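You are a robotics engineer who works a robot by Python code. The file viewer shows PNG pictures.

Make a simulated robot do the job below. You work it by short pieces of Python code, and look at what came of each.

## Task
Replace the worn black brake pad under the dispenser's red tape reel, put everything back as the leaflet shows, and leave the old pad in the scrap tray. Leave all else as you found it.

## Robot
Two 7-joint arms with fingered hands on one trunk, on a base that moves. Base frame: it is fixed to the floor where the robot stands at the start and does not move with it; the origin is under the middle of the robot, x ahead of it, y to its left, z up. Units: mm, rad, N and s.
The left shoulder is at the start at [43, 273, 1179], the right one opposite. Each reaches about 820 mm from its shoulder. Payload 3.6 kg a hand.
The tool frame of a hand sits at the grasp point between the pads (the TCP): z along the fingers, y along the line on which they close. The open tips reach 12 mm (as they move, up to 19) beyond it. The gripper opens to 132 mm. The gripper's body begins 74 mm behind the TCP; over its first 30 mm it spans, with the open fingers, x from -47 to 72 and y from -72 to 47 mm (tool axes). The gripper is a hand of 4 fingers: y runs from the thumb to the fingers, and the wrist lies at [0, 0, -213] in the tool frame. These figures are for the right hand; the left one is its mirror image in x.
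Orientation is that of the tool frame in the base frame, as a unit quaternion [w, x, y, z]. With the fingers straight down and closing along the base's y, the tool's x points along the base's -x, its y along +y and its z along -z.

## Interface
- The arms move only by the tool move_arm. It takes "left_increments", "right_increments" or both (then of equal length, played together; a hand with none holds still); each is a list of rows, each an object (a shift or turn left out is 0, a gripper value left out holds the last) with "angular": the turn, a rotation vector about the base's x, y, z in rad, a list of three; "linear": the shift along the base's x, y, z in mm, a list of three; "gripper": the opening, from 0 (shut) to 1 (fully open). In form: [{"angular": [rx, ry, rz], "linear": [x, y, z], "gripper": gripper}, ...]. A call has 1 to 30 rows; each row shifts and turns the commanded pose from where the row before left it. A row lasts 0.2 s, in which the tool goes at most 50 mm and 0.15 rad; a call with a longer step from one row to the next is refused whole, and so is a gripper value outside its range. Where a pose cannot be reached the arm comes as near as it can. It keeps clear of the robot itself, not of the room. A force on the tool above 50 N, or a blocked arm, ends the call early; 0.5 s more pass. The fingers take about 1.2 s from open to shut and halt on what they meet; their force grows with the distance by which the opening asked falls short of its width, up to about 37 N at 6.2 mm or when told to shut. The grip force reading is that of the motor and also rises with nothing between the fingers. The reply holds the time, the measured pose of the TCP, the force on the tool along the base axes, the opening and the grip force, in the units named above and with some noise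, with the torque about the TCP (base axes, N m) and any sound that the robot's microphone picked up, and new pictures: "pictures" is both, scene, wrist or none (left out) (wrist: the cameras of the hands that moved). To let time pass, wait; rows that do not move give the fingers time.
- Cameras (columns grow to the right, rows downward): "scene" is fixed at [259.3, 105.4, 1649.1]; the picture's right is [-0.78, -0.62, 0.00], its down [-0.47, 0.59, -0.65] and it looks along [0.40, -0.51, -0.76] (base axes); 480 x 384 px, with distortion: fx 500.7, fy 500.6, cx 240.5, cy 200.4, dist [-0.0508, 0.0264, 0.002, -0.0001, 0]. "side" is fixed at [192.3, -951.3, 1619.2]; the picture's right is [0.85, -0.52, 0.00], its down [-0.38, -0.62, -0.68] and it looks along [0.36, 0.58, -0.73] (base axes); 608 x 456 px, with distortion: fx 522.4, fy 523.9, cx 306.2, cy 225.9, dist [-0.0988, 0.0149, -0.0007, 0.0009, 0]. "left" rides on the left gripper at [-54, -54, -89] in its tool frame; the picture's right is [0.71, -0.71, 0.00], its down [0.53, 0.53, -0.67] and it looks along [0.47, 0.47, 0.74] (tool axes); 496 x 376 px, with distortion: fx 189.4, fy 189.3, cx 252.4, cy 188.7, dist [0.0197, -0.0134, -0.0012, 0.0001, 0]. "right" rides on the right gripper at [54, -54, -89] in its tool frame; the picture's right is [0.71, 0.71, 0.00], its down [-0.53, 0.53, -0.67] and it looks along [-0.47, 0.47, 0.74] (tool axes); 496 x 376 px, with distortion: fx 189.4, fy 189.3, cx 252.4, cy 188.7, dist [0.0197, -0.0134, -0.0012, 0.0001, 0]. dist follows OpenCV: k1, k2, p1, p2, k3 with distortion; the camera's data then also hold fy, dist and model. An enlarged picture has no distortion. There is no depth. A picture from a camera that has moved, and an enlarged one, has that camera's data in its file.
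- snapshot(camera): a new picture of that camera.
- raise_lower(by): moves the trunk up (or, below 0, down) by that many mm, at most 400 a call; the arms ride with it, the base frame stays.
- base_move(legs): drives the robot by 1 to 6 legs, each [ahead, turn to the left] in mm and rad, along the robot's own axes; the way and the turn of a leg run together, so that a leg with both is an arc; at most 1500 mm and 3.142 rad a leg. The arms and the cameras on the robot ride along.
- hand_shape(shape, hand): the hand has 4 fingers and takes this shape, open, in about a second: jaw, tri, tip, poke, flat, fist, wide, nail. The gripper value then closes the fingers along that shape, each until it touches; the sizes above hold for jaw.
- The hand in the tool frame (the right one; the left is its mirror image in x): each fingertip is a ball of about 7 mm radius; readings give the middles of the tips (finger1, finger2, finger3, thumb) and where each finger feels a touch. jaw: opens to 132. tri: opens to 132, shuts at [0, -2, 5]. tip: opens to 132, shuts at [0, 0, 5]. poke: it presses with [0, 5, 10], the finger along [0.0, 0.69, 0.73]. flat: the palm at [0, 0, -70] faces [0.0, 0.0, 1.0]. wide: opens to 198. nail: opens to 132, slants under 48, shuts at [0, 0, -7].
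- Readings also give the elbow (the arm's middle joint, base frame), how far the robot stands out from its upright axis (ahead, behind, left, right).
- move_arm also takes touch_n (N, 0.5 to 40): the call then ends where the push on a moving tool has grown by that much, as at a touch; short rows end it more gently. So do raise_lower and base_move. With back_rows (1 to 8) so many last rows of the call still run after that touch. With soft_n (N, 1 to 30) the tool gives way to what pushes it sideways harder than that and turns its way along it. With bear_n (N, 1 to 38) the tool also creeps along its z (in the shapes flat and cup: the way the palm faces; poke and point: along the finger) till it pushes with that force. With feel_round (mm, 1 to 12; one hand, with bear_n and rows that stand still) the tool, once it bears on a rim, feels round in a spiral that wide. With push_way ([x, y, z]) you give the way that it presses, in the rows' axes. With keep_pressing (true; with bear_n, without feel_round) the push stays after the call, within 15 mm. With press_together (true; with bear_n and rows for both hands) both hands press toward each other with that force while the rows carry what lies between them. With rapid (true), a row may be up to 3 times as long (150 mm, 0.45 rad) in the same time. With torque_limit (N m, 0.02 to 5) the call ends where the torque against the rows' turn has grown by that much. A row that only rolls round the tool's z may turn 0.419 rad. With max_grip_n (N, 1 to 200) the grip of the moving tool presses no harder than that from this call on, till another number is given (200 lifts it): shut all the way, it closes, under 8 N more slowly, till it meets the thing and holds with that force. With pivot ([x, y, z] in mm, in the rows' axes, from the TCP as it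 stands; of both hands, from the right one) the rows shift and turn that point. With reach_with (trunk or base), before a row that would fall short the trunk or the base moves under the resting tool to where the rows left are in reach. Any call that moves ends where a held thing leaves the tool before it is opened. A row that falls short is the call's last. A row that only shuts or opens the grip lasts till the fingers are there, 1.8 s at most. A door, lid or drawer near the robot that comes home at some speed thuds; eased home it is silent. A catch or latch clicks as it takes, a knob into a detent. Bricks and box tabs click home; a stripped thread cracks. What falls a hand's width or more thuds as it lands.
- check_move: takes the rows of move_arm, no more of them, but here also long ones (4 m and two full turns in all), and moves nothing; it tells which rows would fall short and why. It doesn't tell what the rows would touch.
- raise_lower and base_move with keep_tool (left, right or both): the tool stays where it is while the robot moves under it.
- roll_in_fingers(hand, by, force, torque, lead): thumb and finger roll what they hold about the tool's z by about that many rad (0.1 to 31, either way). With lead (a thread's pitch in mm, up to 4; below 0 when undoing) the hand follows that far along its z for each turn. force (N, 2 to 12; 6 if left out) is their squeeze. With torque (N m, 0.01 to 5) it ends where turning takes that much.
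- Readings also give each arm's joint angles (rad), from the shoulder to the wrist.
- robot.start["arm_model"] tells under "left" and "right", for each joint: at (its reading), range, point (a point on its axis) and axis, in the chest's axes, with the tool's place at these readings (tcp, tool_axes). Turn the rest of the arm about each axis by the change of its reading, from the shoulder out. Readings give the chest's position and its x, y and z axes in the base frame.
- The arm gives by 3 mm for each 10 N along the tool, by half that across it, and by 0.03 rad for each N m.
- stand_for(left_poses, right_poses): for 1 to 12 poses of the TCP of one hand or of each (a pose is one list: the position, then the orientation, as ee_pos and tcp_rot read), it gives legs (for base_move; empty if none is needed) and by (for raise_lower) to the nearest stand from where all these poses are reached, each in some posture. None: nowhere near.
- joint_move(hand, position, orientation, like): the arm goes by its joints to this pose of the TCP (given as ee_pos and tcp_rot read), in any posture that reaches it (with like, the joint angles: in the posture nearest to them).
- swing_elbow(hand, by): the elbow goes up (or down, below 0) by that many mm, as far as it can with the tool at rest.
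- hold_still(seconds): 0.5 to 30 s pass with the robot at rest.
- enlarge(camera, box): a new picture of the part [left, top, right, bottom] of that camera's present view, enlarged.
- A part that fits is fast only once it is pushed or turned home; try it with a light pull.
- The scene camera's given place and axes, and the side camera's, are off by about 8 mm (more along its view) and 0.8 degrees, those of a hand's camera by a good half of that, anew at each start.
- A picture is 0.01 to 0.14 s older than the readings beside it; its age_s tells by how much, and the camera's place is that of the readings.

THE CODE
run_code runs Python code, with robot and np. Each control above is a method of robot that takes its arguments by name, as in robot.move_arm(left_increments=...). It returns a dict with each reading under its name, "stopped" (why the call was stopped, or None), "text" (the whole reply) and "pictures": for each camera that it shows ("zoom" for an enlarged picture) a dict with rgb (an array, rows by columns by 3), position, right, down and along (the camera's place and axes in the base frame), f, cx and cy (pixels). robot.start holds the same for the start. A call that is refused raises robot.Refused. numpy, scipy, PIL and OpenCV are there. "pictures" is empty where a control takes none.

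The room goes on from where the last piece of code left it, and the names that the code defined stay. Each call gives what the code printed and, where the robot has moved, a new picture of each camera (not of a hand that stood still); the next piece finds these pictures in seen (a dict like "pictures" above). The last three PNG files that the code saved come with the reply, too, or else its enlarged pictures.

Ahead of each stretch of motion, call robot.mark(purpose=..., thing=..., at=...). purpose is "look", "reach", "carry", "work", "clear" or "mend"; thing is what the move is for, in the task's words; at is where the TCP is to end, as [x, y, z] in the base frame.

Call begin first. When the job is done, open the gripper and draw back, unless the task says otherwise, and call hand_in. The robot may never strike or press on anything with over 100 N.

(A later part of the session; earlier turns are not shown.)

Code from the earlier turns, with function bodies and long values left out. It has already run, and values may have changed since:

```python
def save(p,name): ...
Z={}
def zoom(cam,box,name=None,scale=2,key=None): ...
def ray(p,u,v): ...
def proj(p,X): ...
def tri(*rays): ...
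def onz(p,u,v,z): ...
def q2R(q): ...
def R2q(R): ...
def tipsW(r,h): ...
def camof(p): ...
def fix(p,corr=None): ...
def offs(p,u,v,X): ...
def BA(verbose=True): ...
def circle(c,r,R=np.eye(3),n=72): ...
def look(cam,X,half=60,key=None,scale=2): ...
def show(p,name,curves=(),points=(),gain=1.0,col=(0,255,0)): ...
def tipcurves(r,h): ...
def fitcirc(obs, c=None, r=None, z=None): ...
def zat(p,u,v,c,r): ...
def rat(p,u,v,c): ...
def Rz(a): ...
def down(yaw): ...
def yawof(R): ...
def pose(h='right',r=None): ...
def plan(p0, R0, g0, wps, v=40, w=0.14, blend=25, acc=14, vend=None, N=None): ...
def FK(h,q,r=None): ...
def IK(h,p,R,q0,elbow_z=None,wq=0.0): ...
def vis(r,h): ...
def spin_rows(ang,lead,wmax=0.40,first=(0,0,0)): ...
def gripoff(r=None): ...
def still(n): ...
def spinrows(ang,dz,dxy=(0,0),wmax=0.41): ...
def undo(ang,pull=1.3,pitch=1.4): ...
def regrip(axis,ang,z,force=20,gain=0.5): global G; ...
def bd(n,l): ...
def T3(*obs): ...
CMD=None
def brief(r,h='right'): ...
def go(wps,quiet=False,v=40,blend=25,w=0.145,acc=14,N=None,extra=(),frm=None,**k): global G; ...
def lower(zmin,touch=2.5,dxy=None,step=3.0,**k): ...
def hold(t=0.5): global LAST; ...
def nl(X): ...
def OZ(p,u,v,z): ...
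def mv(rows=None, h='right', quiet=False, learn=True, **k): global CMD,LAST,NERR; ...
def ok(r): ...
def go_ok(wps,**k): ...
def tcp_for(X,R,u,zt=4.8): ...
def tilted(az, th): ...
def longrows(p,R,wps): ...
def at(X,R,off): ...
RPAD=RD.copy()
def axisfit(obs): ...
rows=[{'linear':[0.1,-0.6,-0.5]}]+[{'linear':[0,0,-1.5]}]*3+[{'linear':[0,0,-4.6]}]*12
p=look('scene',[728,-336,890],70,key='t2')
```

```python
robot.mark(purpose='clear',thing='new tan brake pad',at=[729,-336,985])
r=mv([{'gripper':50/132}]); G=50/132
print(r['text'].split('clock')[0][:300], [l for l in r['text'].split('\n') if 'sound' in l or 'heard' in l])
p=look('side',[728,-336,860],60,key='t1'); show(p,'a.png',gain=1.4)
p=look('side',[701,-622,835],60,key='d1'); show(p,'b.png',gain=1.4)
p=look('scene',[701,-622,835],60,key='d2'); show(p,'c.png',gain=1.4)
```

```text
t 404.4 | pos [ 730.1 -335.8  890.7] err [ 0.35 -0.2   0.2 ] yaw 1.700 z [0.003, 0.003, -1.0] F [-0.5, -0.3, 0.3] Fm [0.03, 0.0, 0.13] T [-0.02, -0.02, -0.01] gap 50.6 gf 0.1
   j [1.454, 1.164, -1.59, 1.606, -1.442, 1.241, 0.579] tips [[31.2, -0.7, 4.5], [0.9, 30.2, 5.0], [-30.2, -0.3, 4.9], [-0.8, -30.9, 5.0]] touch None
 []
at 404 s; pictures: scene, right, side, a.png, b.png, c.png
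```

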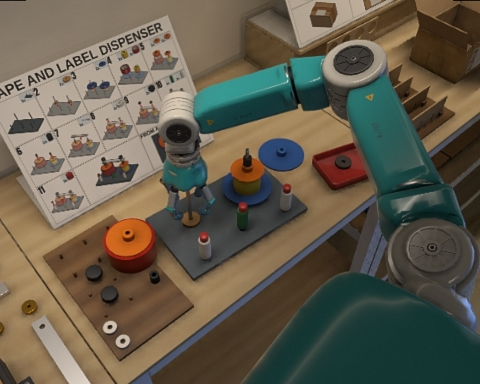

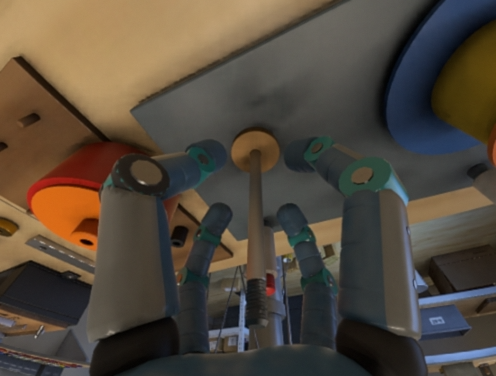

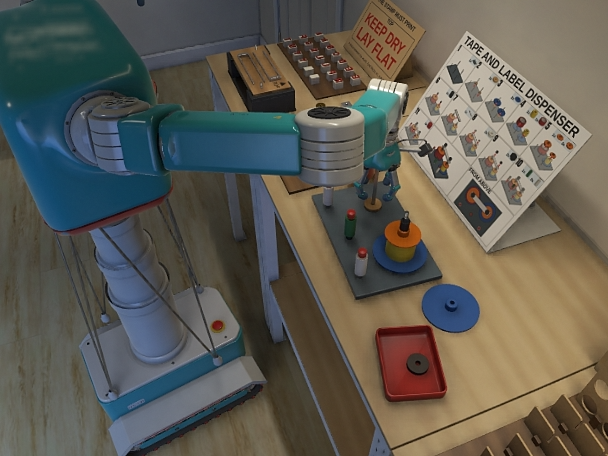

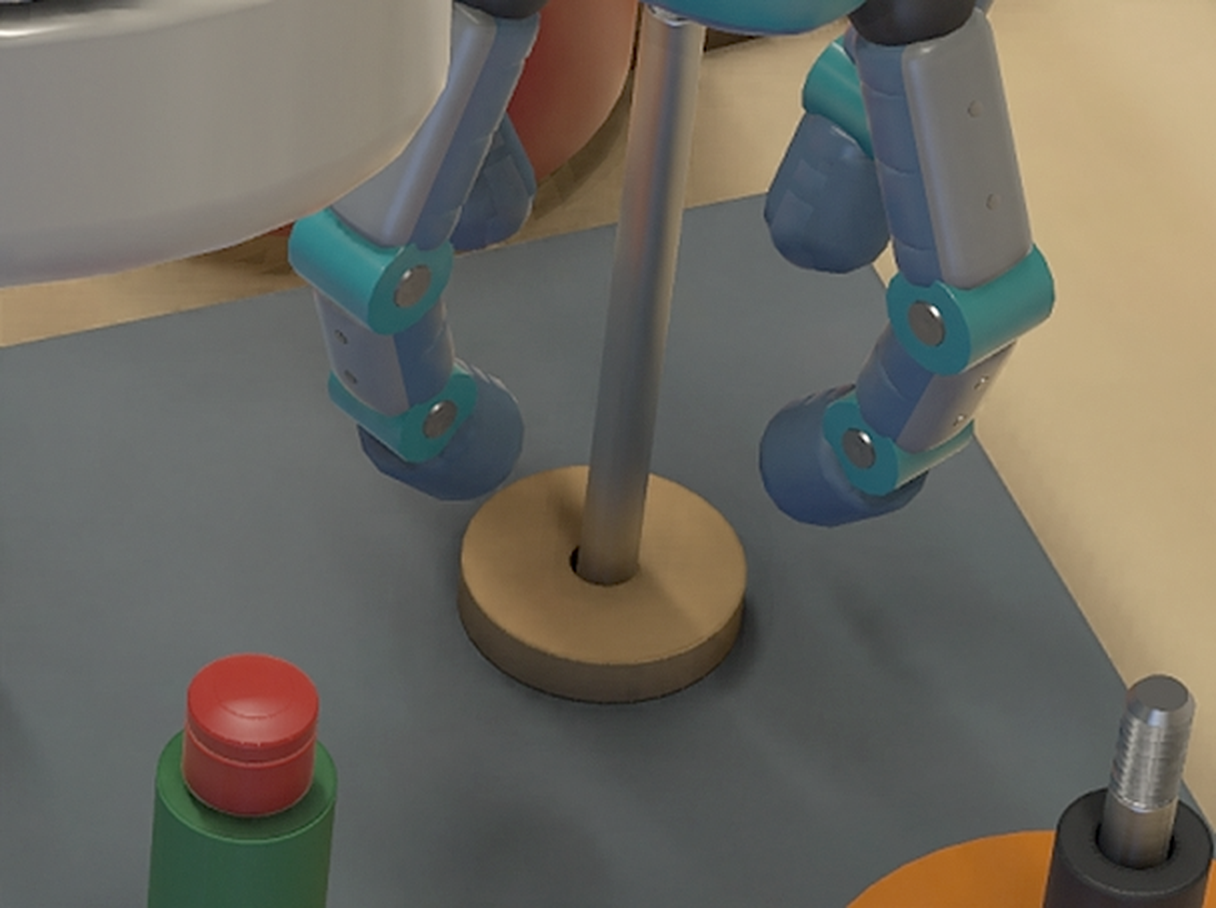

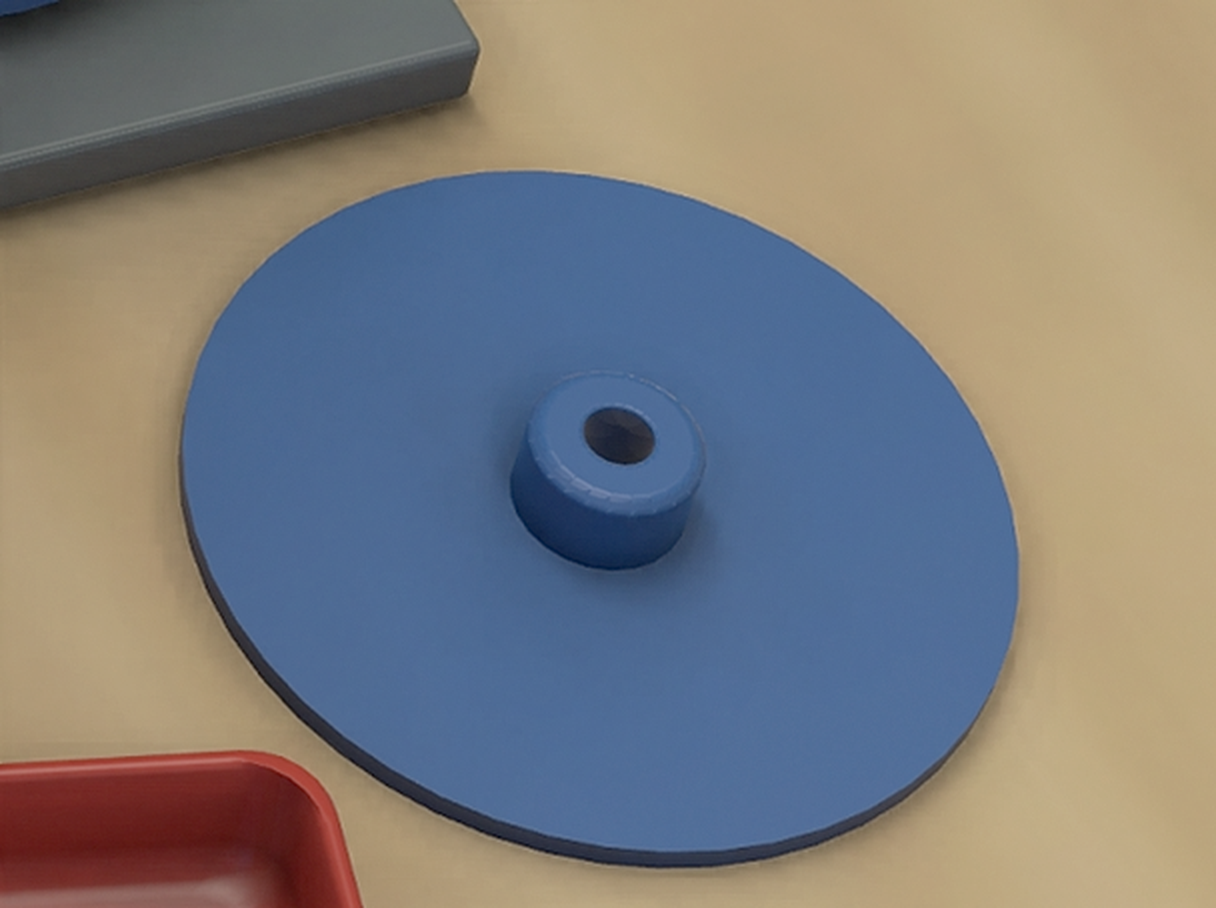

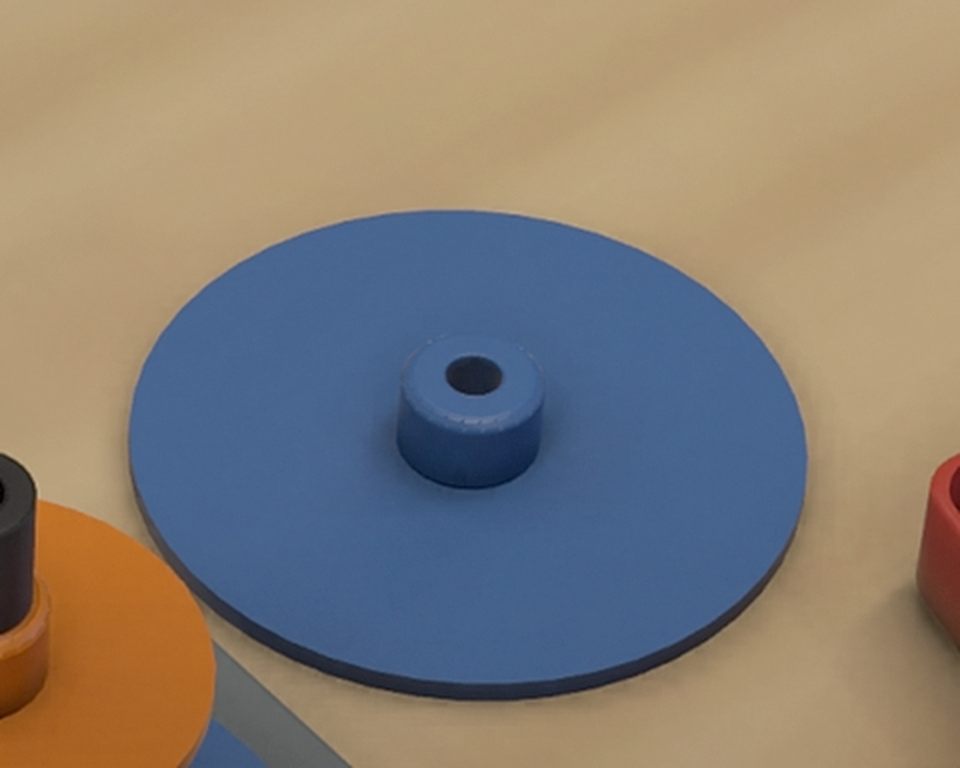

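```python
Xd,_=T3((Z['d1'],619,435),(Z['d2'],474,375)); print(Xd,_)
print('pad top',fitcirc([(Z['t1'],462,560),(Z['t1'],746,575),(Z['t1'],604,663),(Z['t1'],500,635),(Z['t1'],710,637),(Z['t1'],540,473),(Z['t1'],690,487)],r=19) if not setattr(fitcirc,'z0',842) else 0)
robot.mark(purpose='reach',thing='blue disc',at=[Xd[0],Xd[1],Xd[2]+0.5])
wps=[([729,-336,1000],None,46/132),([Xd[0]+4,Xd[1]+25,1000],None,44/132),([Xd[0],Xd[1],900],RPAD,42/132),([Xd[0],Xd[1],Xd[2]+14],RPAD,42/132,20)]
rows=plan(*CMD,G,wps,v=45,blend=[22,60,20],w=0.145,acc=14)
c=robot.check_move(right_increments=rows[:30]); print(len(rows),c['text'][:130].split('\n')[0])
if c['text'].startswith('every row'):
    go_ok(wps,v=45,blend=[22,60,20])
    p=look('side',[701,-622,845],60,key='d1b'); show(p,'b.png',gain=1.4)
    p=zoom('right',[203,135,303,225],'c.png',key='t3')
```

```text
[ 702.27 -621.62  838.66] [0.1, 0.1]
pad top (array([ 719.85, -345.17,  853.82]), 19, array([-0.5, -0.2, -0.3,  0.8, -0.2, -0.3,  0.5]))
15 every row is in reach
t 407.8 | pos [ 700.3 -622.   853.8] err [-1.32 -0.25  0.76] yaw 1.701 z [-0.004, -0.002, -1.0] F [-0.2, 0.0, -0.8] Fm None T [0.0, 0.0, -0.01] gap 41.3 gf 0.0
   j [1.171, 1.358, -1.555, 0.993, -1.232, 1.199, -0.314] tips [[27.2, 0.3, 4.4], [0.2, 27.3, 5.2], [-29.4, -0.1, 6.1], [0.4, -27.7, 5.7]] touch None
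at 408 s; pictures: scene, right, side, b.png, c.png
```

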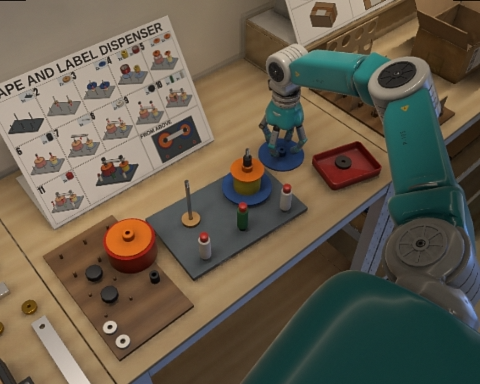

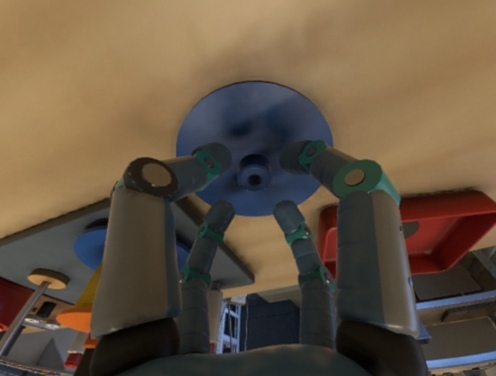

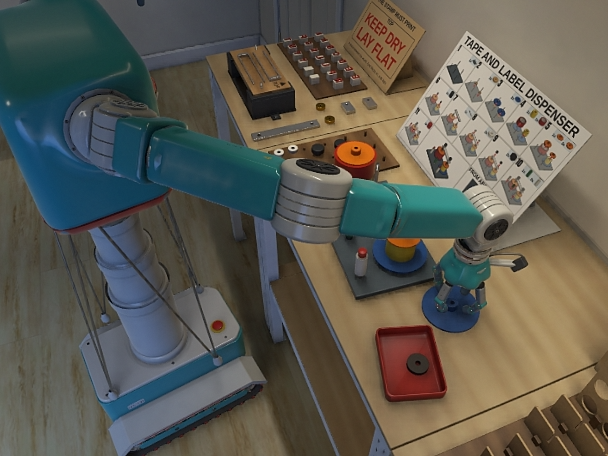

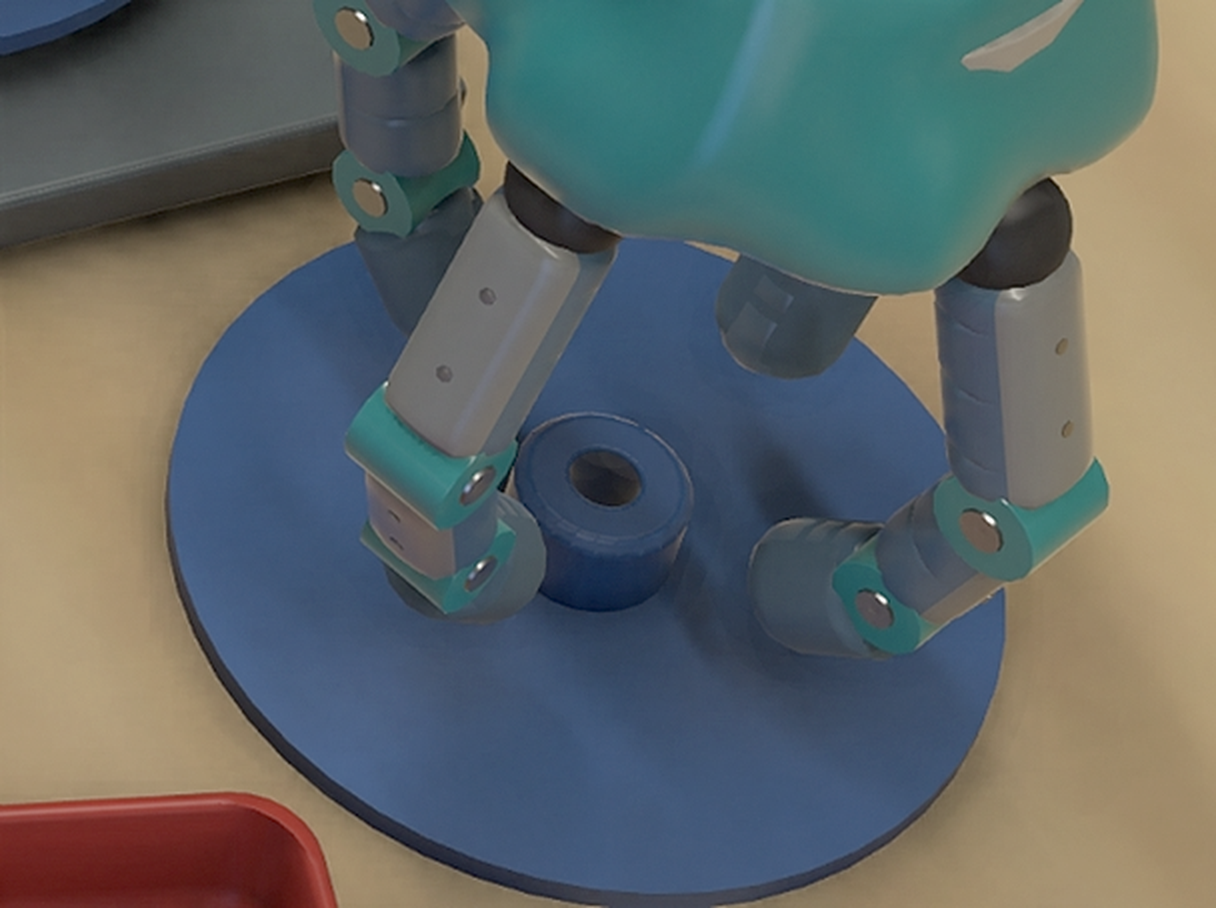

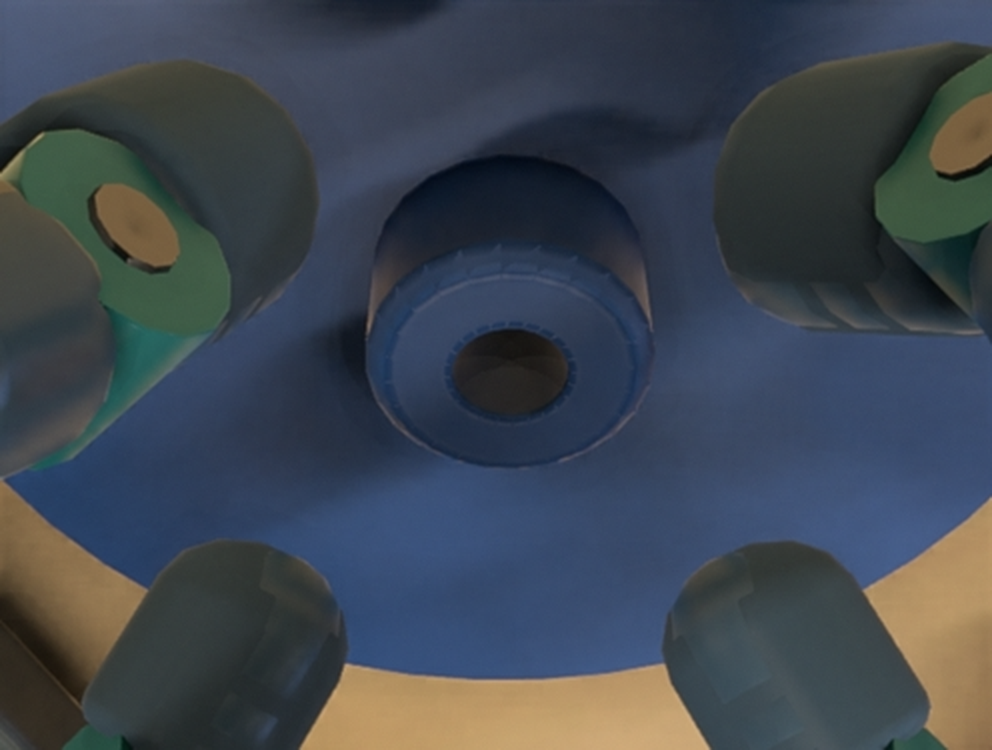

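```python
r=lower(839.3,touch=2.5,dxy=Xd[:2]-CMD[0][:2],step=4)
r=mv([{'gripper':0.0},{}],max_grip_n=16); G=0.0
print(gripoff())
p=look('scene',[701,-622,840],45,key='d2'); show(p,'a.png',gain=1.4)
p=look('side',[701,-622,840],45,key='d1'); show(p,'b.png',gain=1.4)
p=zoom('right',[203,135,303,225],'c.png',key='t3')
```

```text
t 409.0 | pos [ 702.8 -621.7  838.3] err [ 0.4  -0.06 -0.18] yaw 1.702 z [-0.004, -0.002, -1.0] F [-0.1, 0.4, -0.5] Fm None T [0.01, -0.02, -0.01] gap 41.3 gf 0.0
   j [1.145, 1.332, -1.553, 0.967, -1.227, 1.176, -0.323] tips [[27.2, 0.3, 4.4], [0.2, 27.3, 5.2], [-29.4, -0.1, 6.1], [0.4, -27.7, 5.7]] touch None
t 410.6 | pos [ 702.6 -622.   838.4] err [ 0.2  -0.36 -0.08] yaw 1.701 z [-0.004, -0.002, -1.0] F [-0.4, 0.0, 0.5] Fm [-0.03, 0.03, -0.02] T [0.0, -0.03, -0.01] gap 13.6 gf 15.7
   j [1.147, 1.332, -1.553, 0.967, -1.227, 1.176, -0.323] tips [[15.6, 0.5, 4.1], [0.2, 16.6, 5.9], [-14.6, -0.1, 4.6], [0.0, -12.6, 4.8]] touch [[11.2, -0.5, 4.9], [-0.2, 13.4, 5.4], [-10.5, -0.2, 5.6], [-0.3, -8.0, 5.6]]
[0.5 2.  0. ]
at 411 s; pictures: scene, right, side, a.png, b.png, c.png
```

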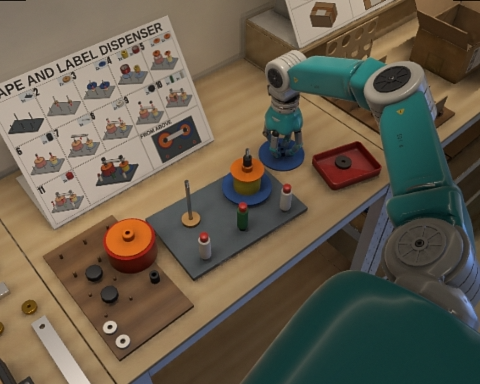

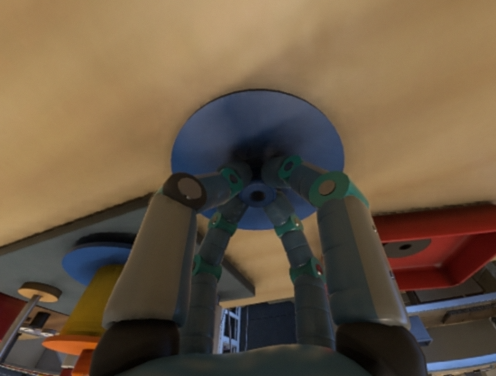

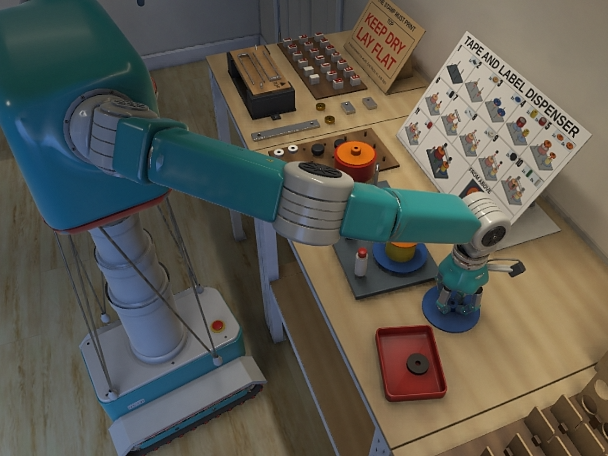

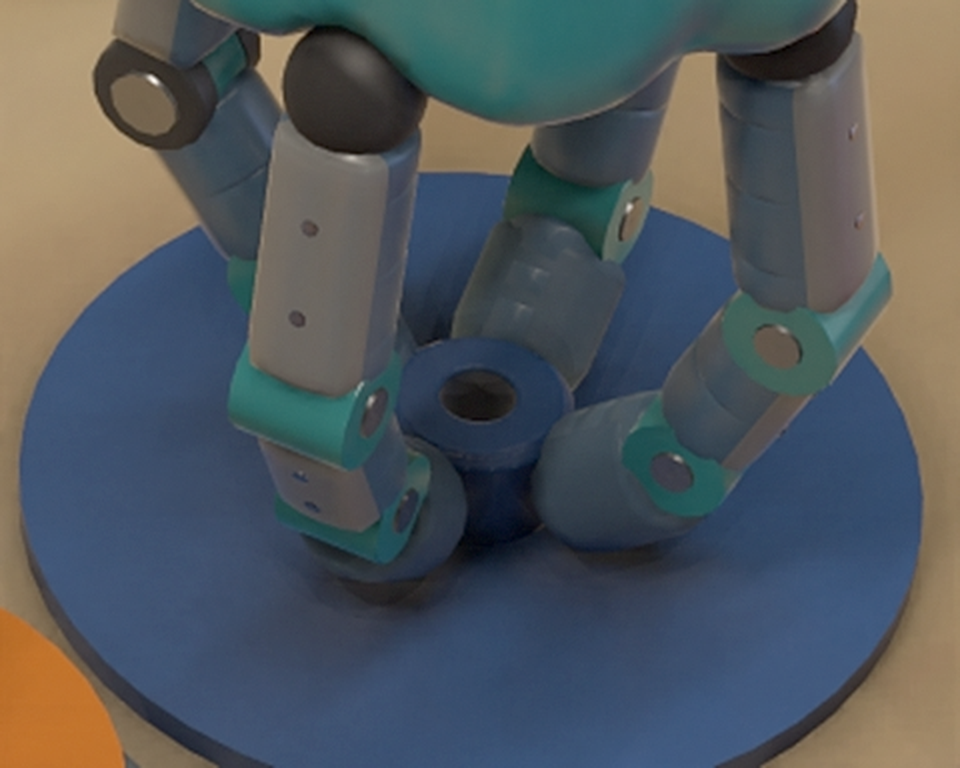

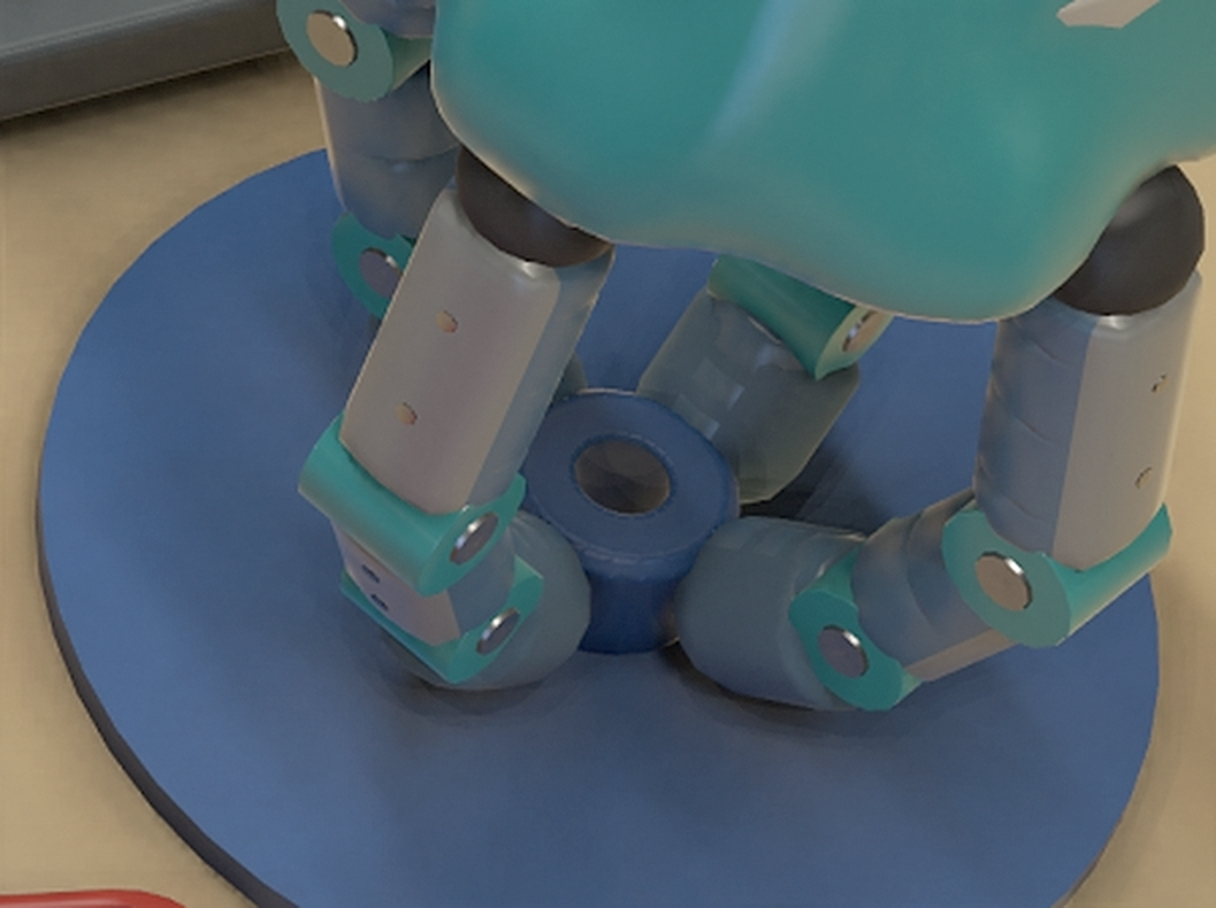

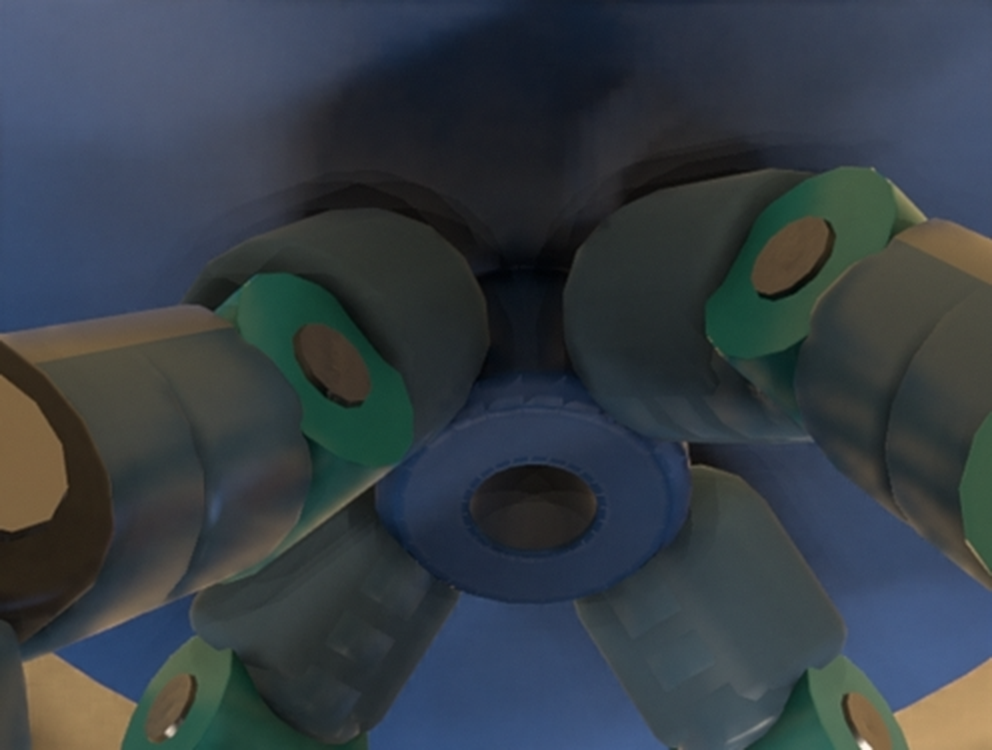

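```python
PA3=np.array([728.4,-335.9,0]); offD=np.array([0.4,2.1,0]); T=PA3-RPAD@offD
robot.mark(purpose='carry',thing='blue disc',at=[T[0],T[1],890])
wps=[(CMD[0]+[0,0,25],None,None,12),(CMD[0]+[0,0,168],None,None),([T[0]-1,T[1]-10,1006],None,None),([T[0],T[1],980],RPAD,None,10)]
go(wps,v=40,blend=[10,35,14],acc=10,extra=[{},{}])
p=look('side',[728,-336,955],60,key='t1'); show(p,'a.png',gain=1.4)
p=look('scene',[728,-336,955],60,key='t2'); show(p,'b.png',gain=1.4)
```

```text
t 414.7 | pos [ 729.7 -335.4  979.2] err [-0.58 -0.13 -0.64] yaw 1.701 z [-0.004, -0.002, -1.0] F [-0.2, -0.3, -0.7] Fm [-0.02, 0.01, -0.88] T [-0.01, 0.0, -0.01] gap 13.7 gf 10.6
   j [1.606, 1.222, -1.539, 1.611, -1.335, 1.421, 0.555] tips [[15.6, 0.5, 4.1], [0.2, 16.6, 5.9], [-13.9, -0.1, 5.5], [0.0, -12.6, 4.8]] touch [[11.1, 0.4, 4.6], [0.6, 12.1, 5.0], [-11.5, 0.6, 5.9], [0.5, -9.3, 4.9]]
at 415 s; pictures: scene, right, side, a.png, b.png
```

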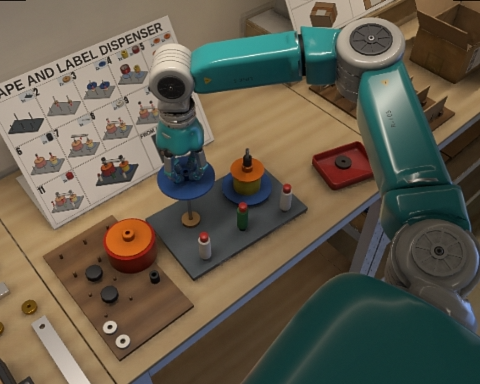

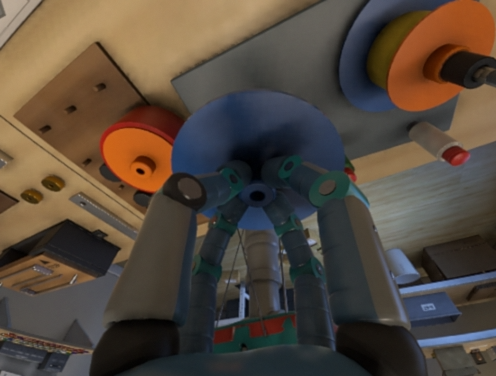

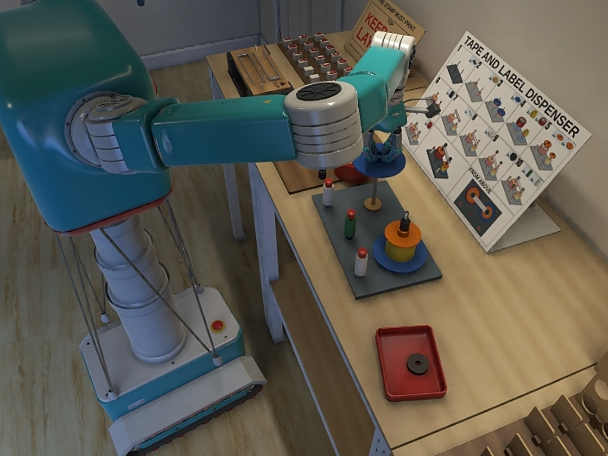

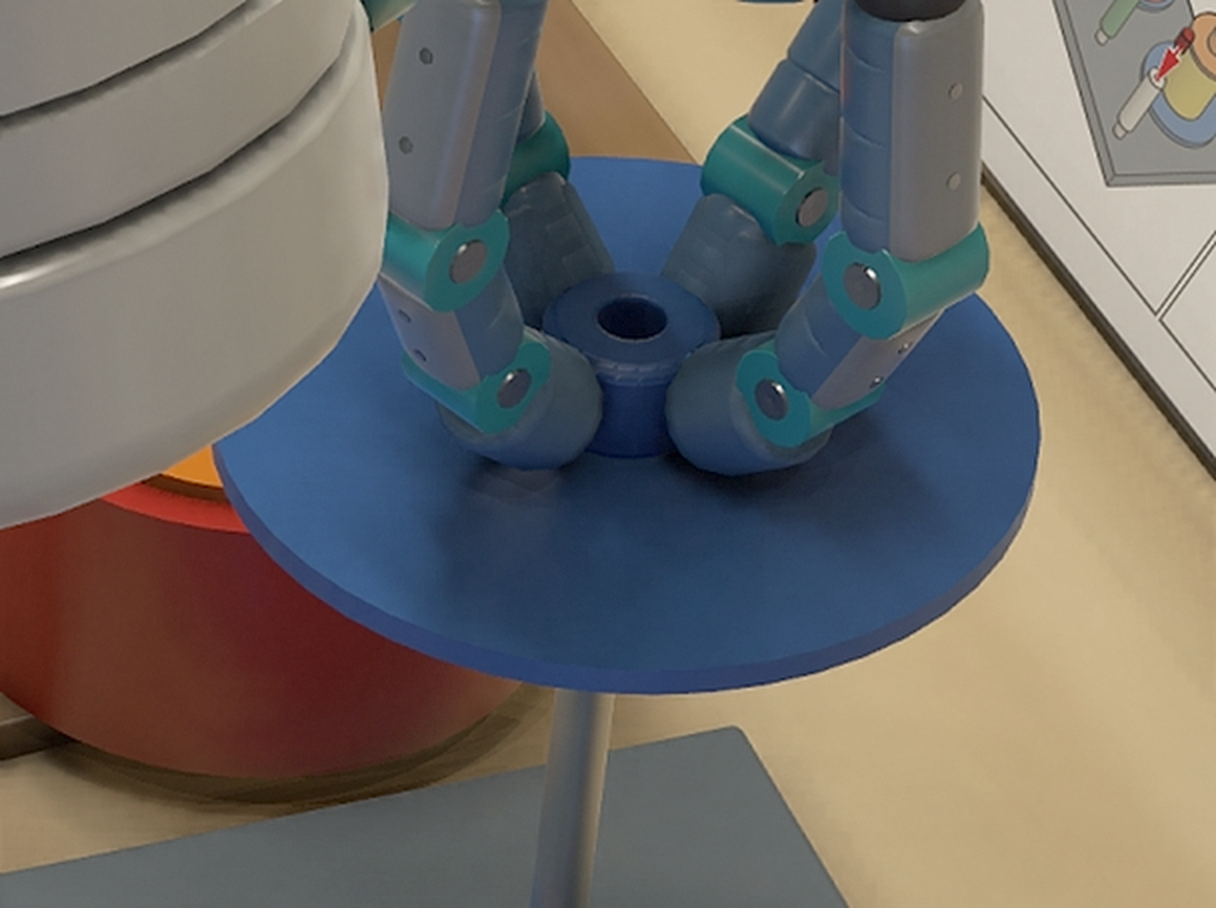

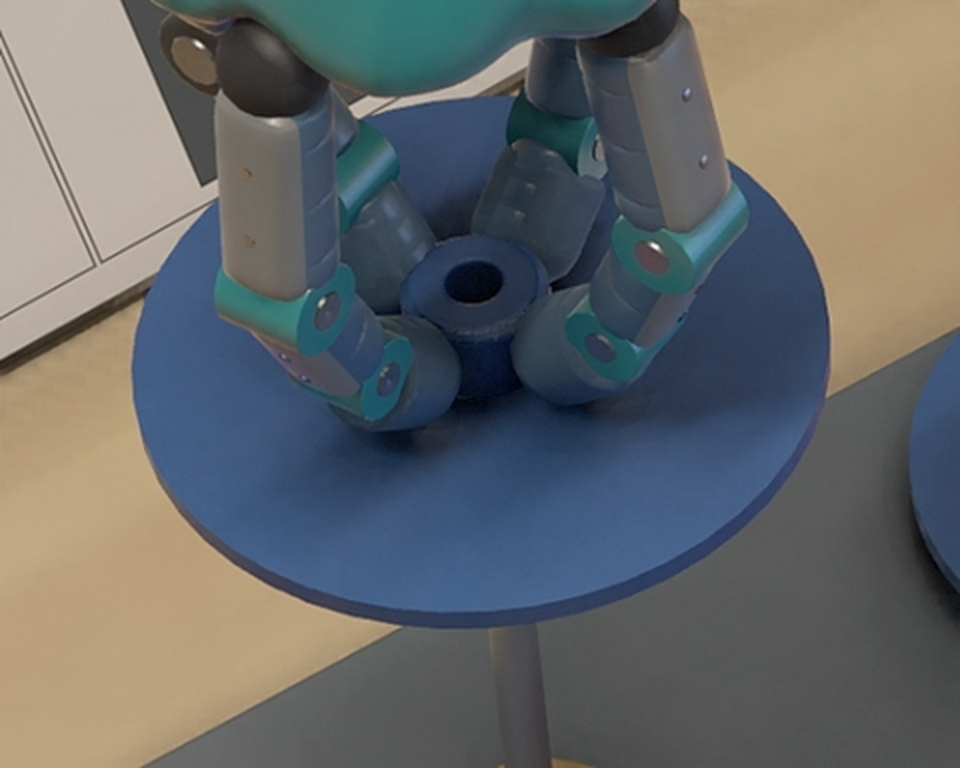

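```python
ax,res=axisfit([(Z['t1'],584,700),(Z['t1'],560,900),(Z['t2'],513,630),(Z['t2'],527,760)]); print(ax,res)
H,res=T3((Z['t1'],632,318),(Z['t2'],474,282)); print(H,res)
AV=np.array([728.45,-336.1])
d=AV-H[:2]; print('vision says',d,'| CMD says',(T-CMD[0])[:2], 'pose',pose()[0])
```

```text
[ 728.49 -336.03] [-0.07  0.07  0.07 -0.07]
[ 728.33 -336.    979.67] [0.2, 0.2]
vision says [ 0.12 -0.1 ] | CMD says [0.15 0.03] pose [ 729.7 -335.4  979.2]
at 415 s; pictures: none, as the robot has not moved
```

```python
rows=[{'linear':[0.1,-0.05,-2.5]}]+[{'linear':[0,0,-2.5]}]*10+[{'linear':[0,0,-4.8]}]*13
r=mv(rows,touch_n=5)
p=look('side',[728,-336,900],70,key='t1'); show(p,'a.png',gain=1.4)
p=look('scene',[728,-336,900],70,key='t2'); show(p,'b.png',gain=1.4)
```

```text
t 417.6 | pos [ 730.8 -335.2  956.3] err [0. 0. 0.] yaw 1.705 z [-0.005, -0.003, -1.0] F [-2.8, 0.8, -1.0] Fm None T [0.04, 0.02, 0.01] gap 13.4 gf 15.5
   j [1.564, 1.206, -1.548, 1.609, -1.361, 1.377, 0.56] tips [[15.6, 0.5, 4.1], [0.0, 16.6, 4.8], [-14.4, -0.1, 4.6], [0.0, -12.6, 4.8]] touch [[10.8, 0.0, 5.7], [0.0, 12.9, 4.6], [-10.0, -0.3, 4.7], [-0.1, -8.1, 5.3]]
   STOP stopped in row 12 (right hand): the force on the tool changed by as much as was asked; the commanded pose now lies on the row's line, as far along as the tool got
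at 418 s; pictures: scene, right, side, a.png, b.png
```

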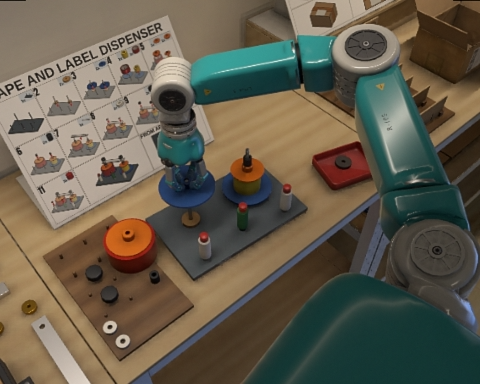

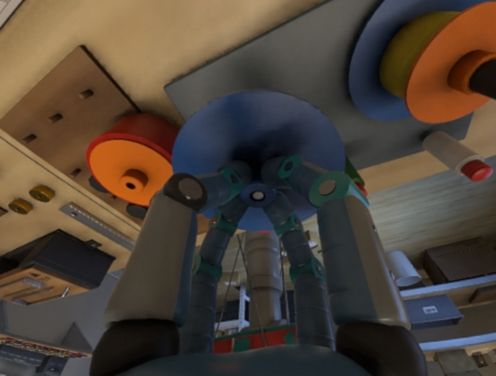

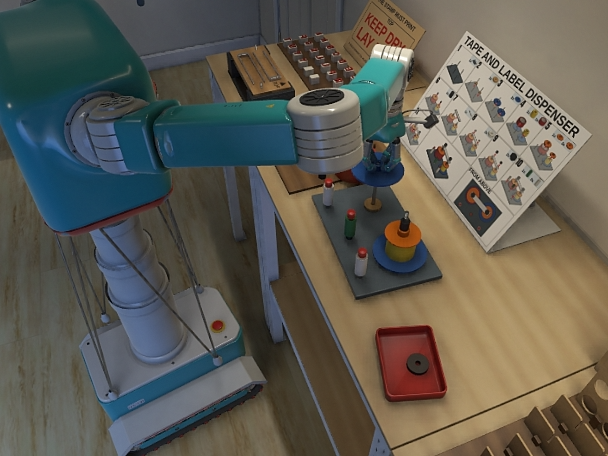

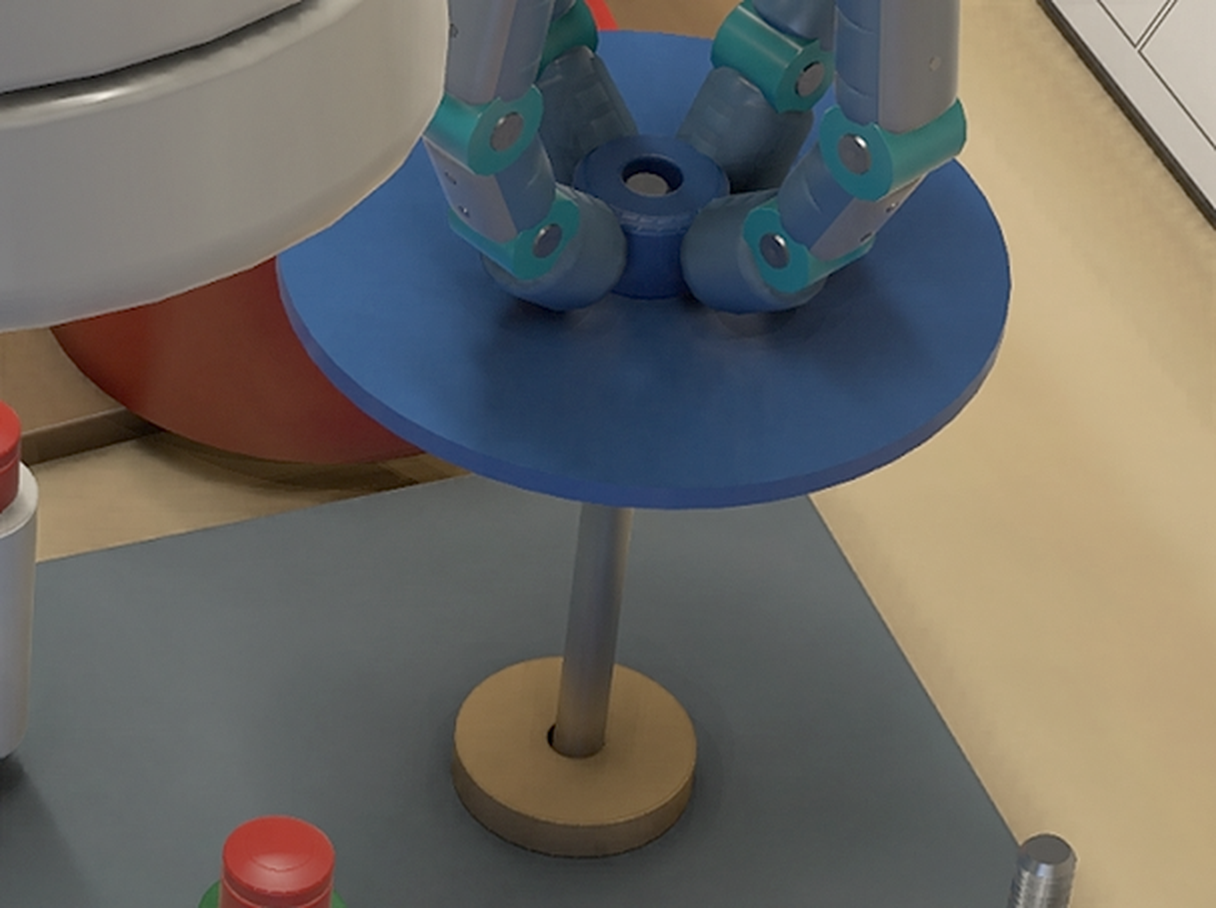

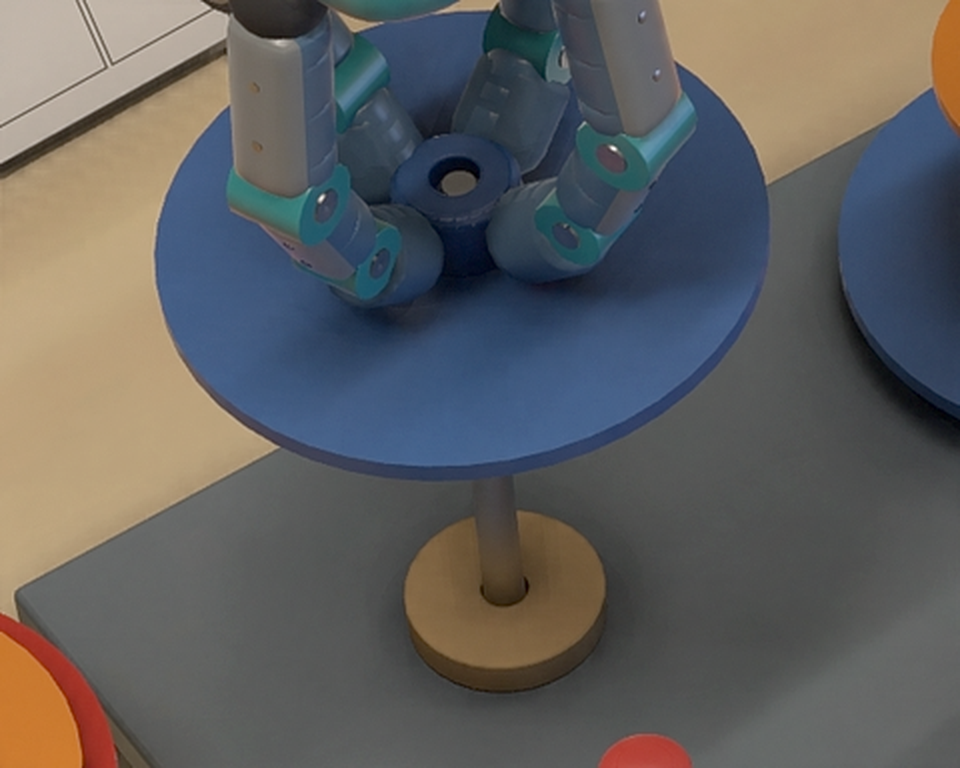

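```python
rows=[{'linear':[-1.2,0,0]}]+[{'linear':[0,0,-1.5]}]*3+[{'linear':[0,0,-4.75]}]*13
r=mv(rows,touch_n=6)
p=look('side',[728,-336,900],70,key='t1'); show(p,'a.png',gain=1.4)
```

```text
t 421.5 | pos [ 729.7 -333.9  891.2] err [0.05 0.65 0.58] yaw 1.702 z [-0.004, -0.002, -1.0] F [-0.1, -0.3, -1.3] Fm None T [-0.02, 0.0, 0.0] gap 12.9 gf 11.2
   j [1.452, 1.157, -1.578, 1.599, -1.443, 1.258, 0.579] tips [[15.6, 0.5, 4.1], [0.1, 17.2, 4.7], [-13.9, -0.2, 5.7], [-0.4, -11.8, 5.9]] touch [[10.7, 0.5, 4.9], [0.0, 12.6, 4.7], [-10.1, -0.6, 6.6], [-0.3, -9.1, 6.8]]
at 421 s; pictures: scene, right, side, a.png
```

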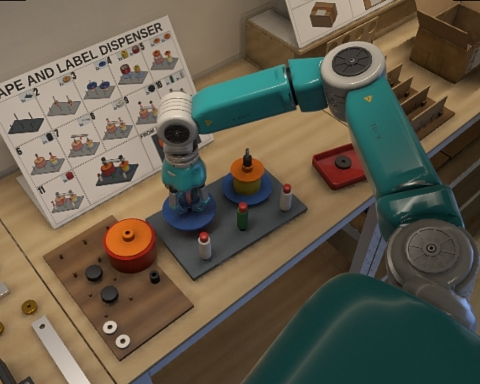

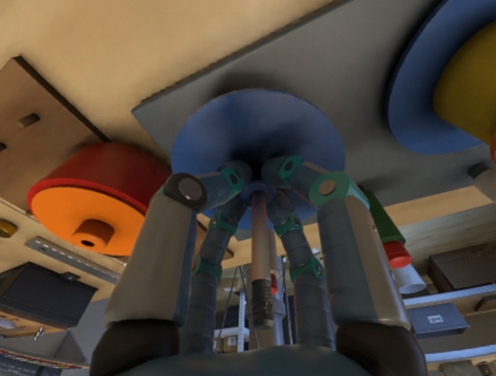

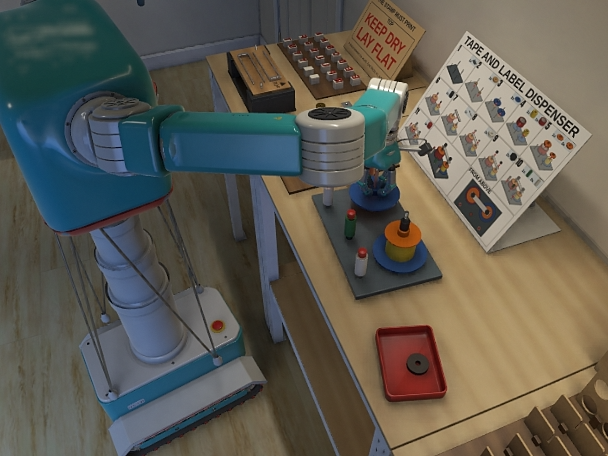

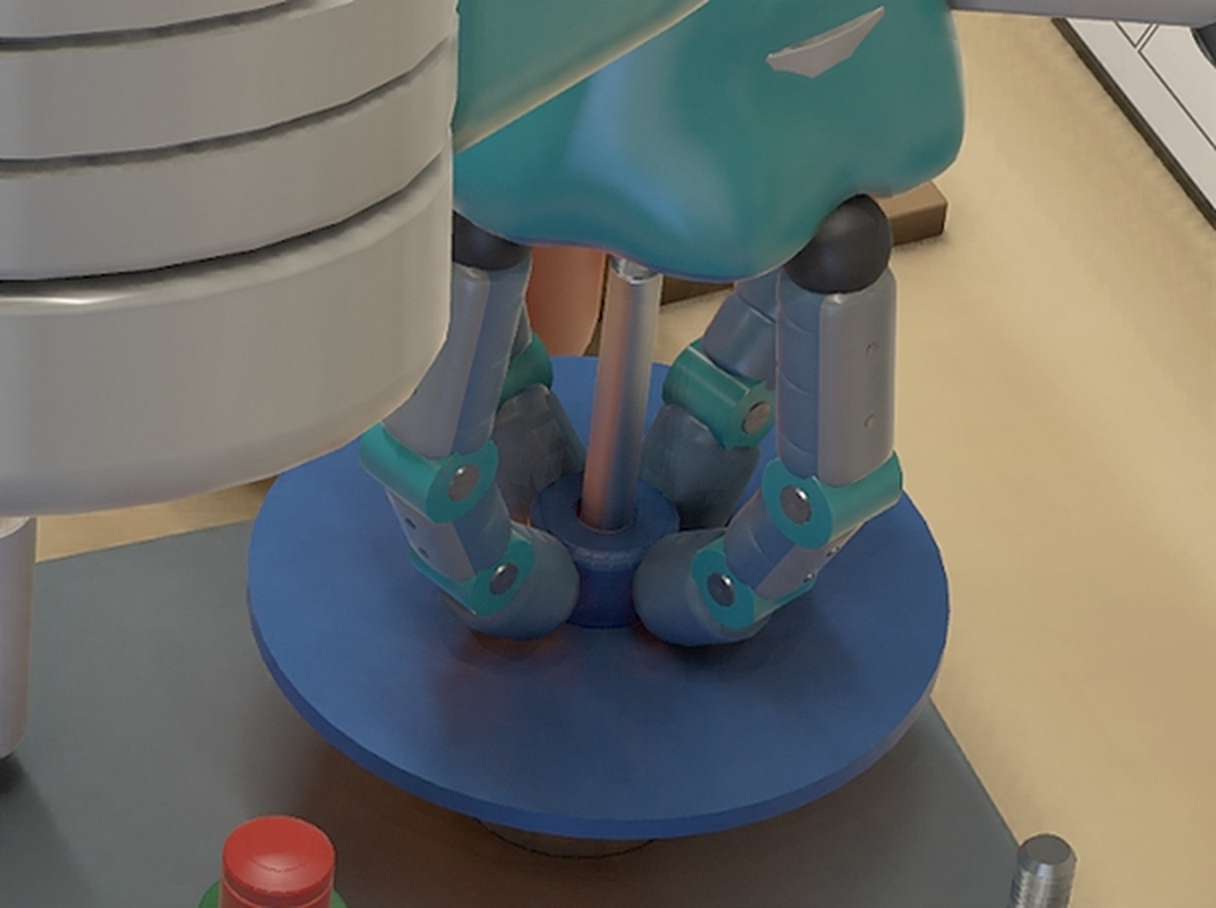

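```python
robot.mark(purpose='clear',thing='blue disc',at=[729,-336,985])
r=mv([{'gripper':40/132}]); G=40/132
p=look('side',[728,-336,860],70,key='t1'); show(p,'a.png',gain=1.4)
p=look('scene',[764,-208,875],65,key='r2'); show(p,'b.png',gain=1.3)
p=look('scene',[728,-336,860],70,key='t2'); show(p,'c.png',gain=1.4)
```

```text
t 422.6 | pos [ 729.7 -333.8  891.6] err [0.05 0.75 0.98] yaw 1.702 z [-0.004, -0.002, -1.0] F [0.3, -0.3, -0.4] Fm [0.01, -0.34, -0.02] T [-0.02, -0.03, -0.03] gap 40.4 gf 0.1
   j [1.452, 1.157, -1.578, 1.6, -1.443, 1.258, 0.581] tips [[27.1, 0.2, 4.9], [0.2, 27.4, 4.4], [-26.3, -0.4, 5.3], [-0.3, -26.6, 4.8]] touch None
at 423 s; pictures: scene, right, side, a.png, b.png, c.png
```

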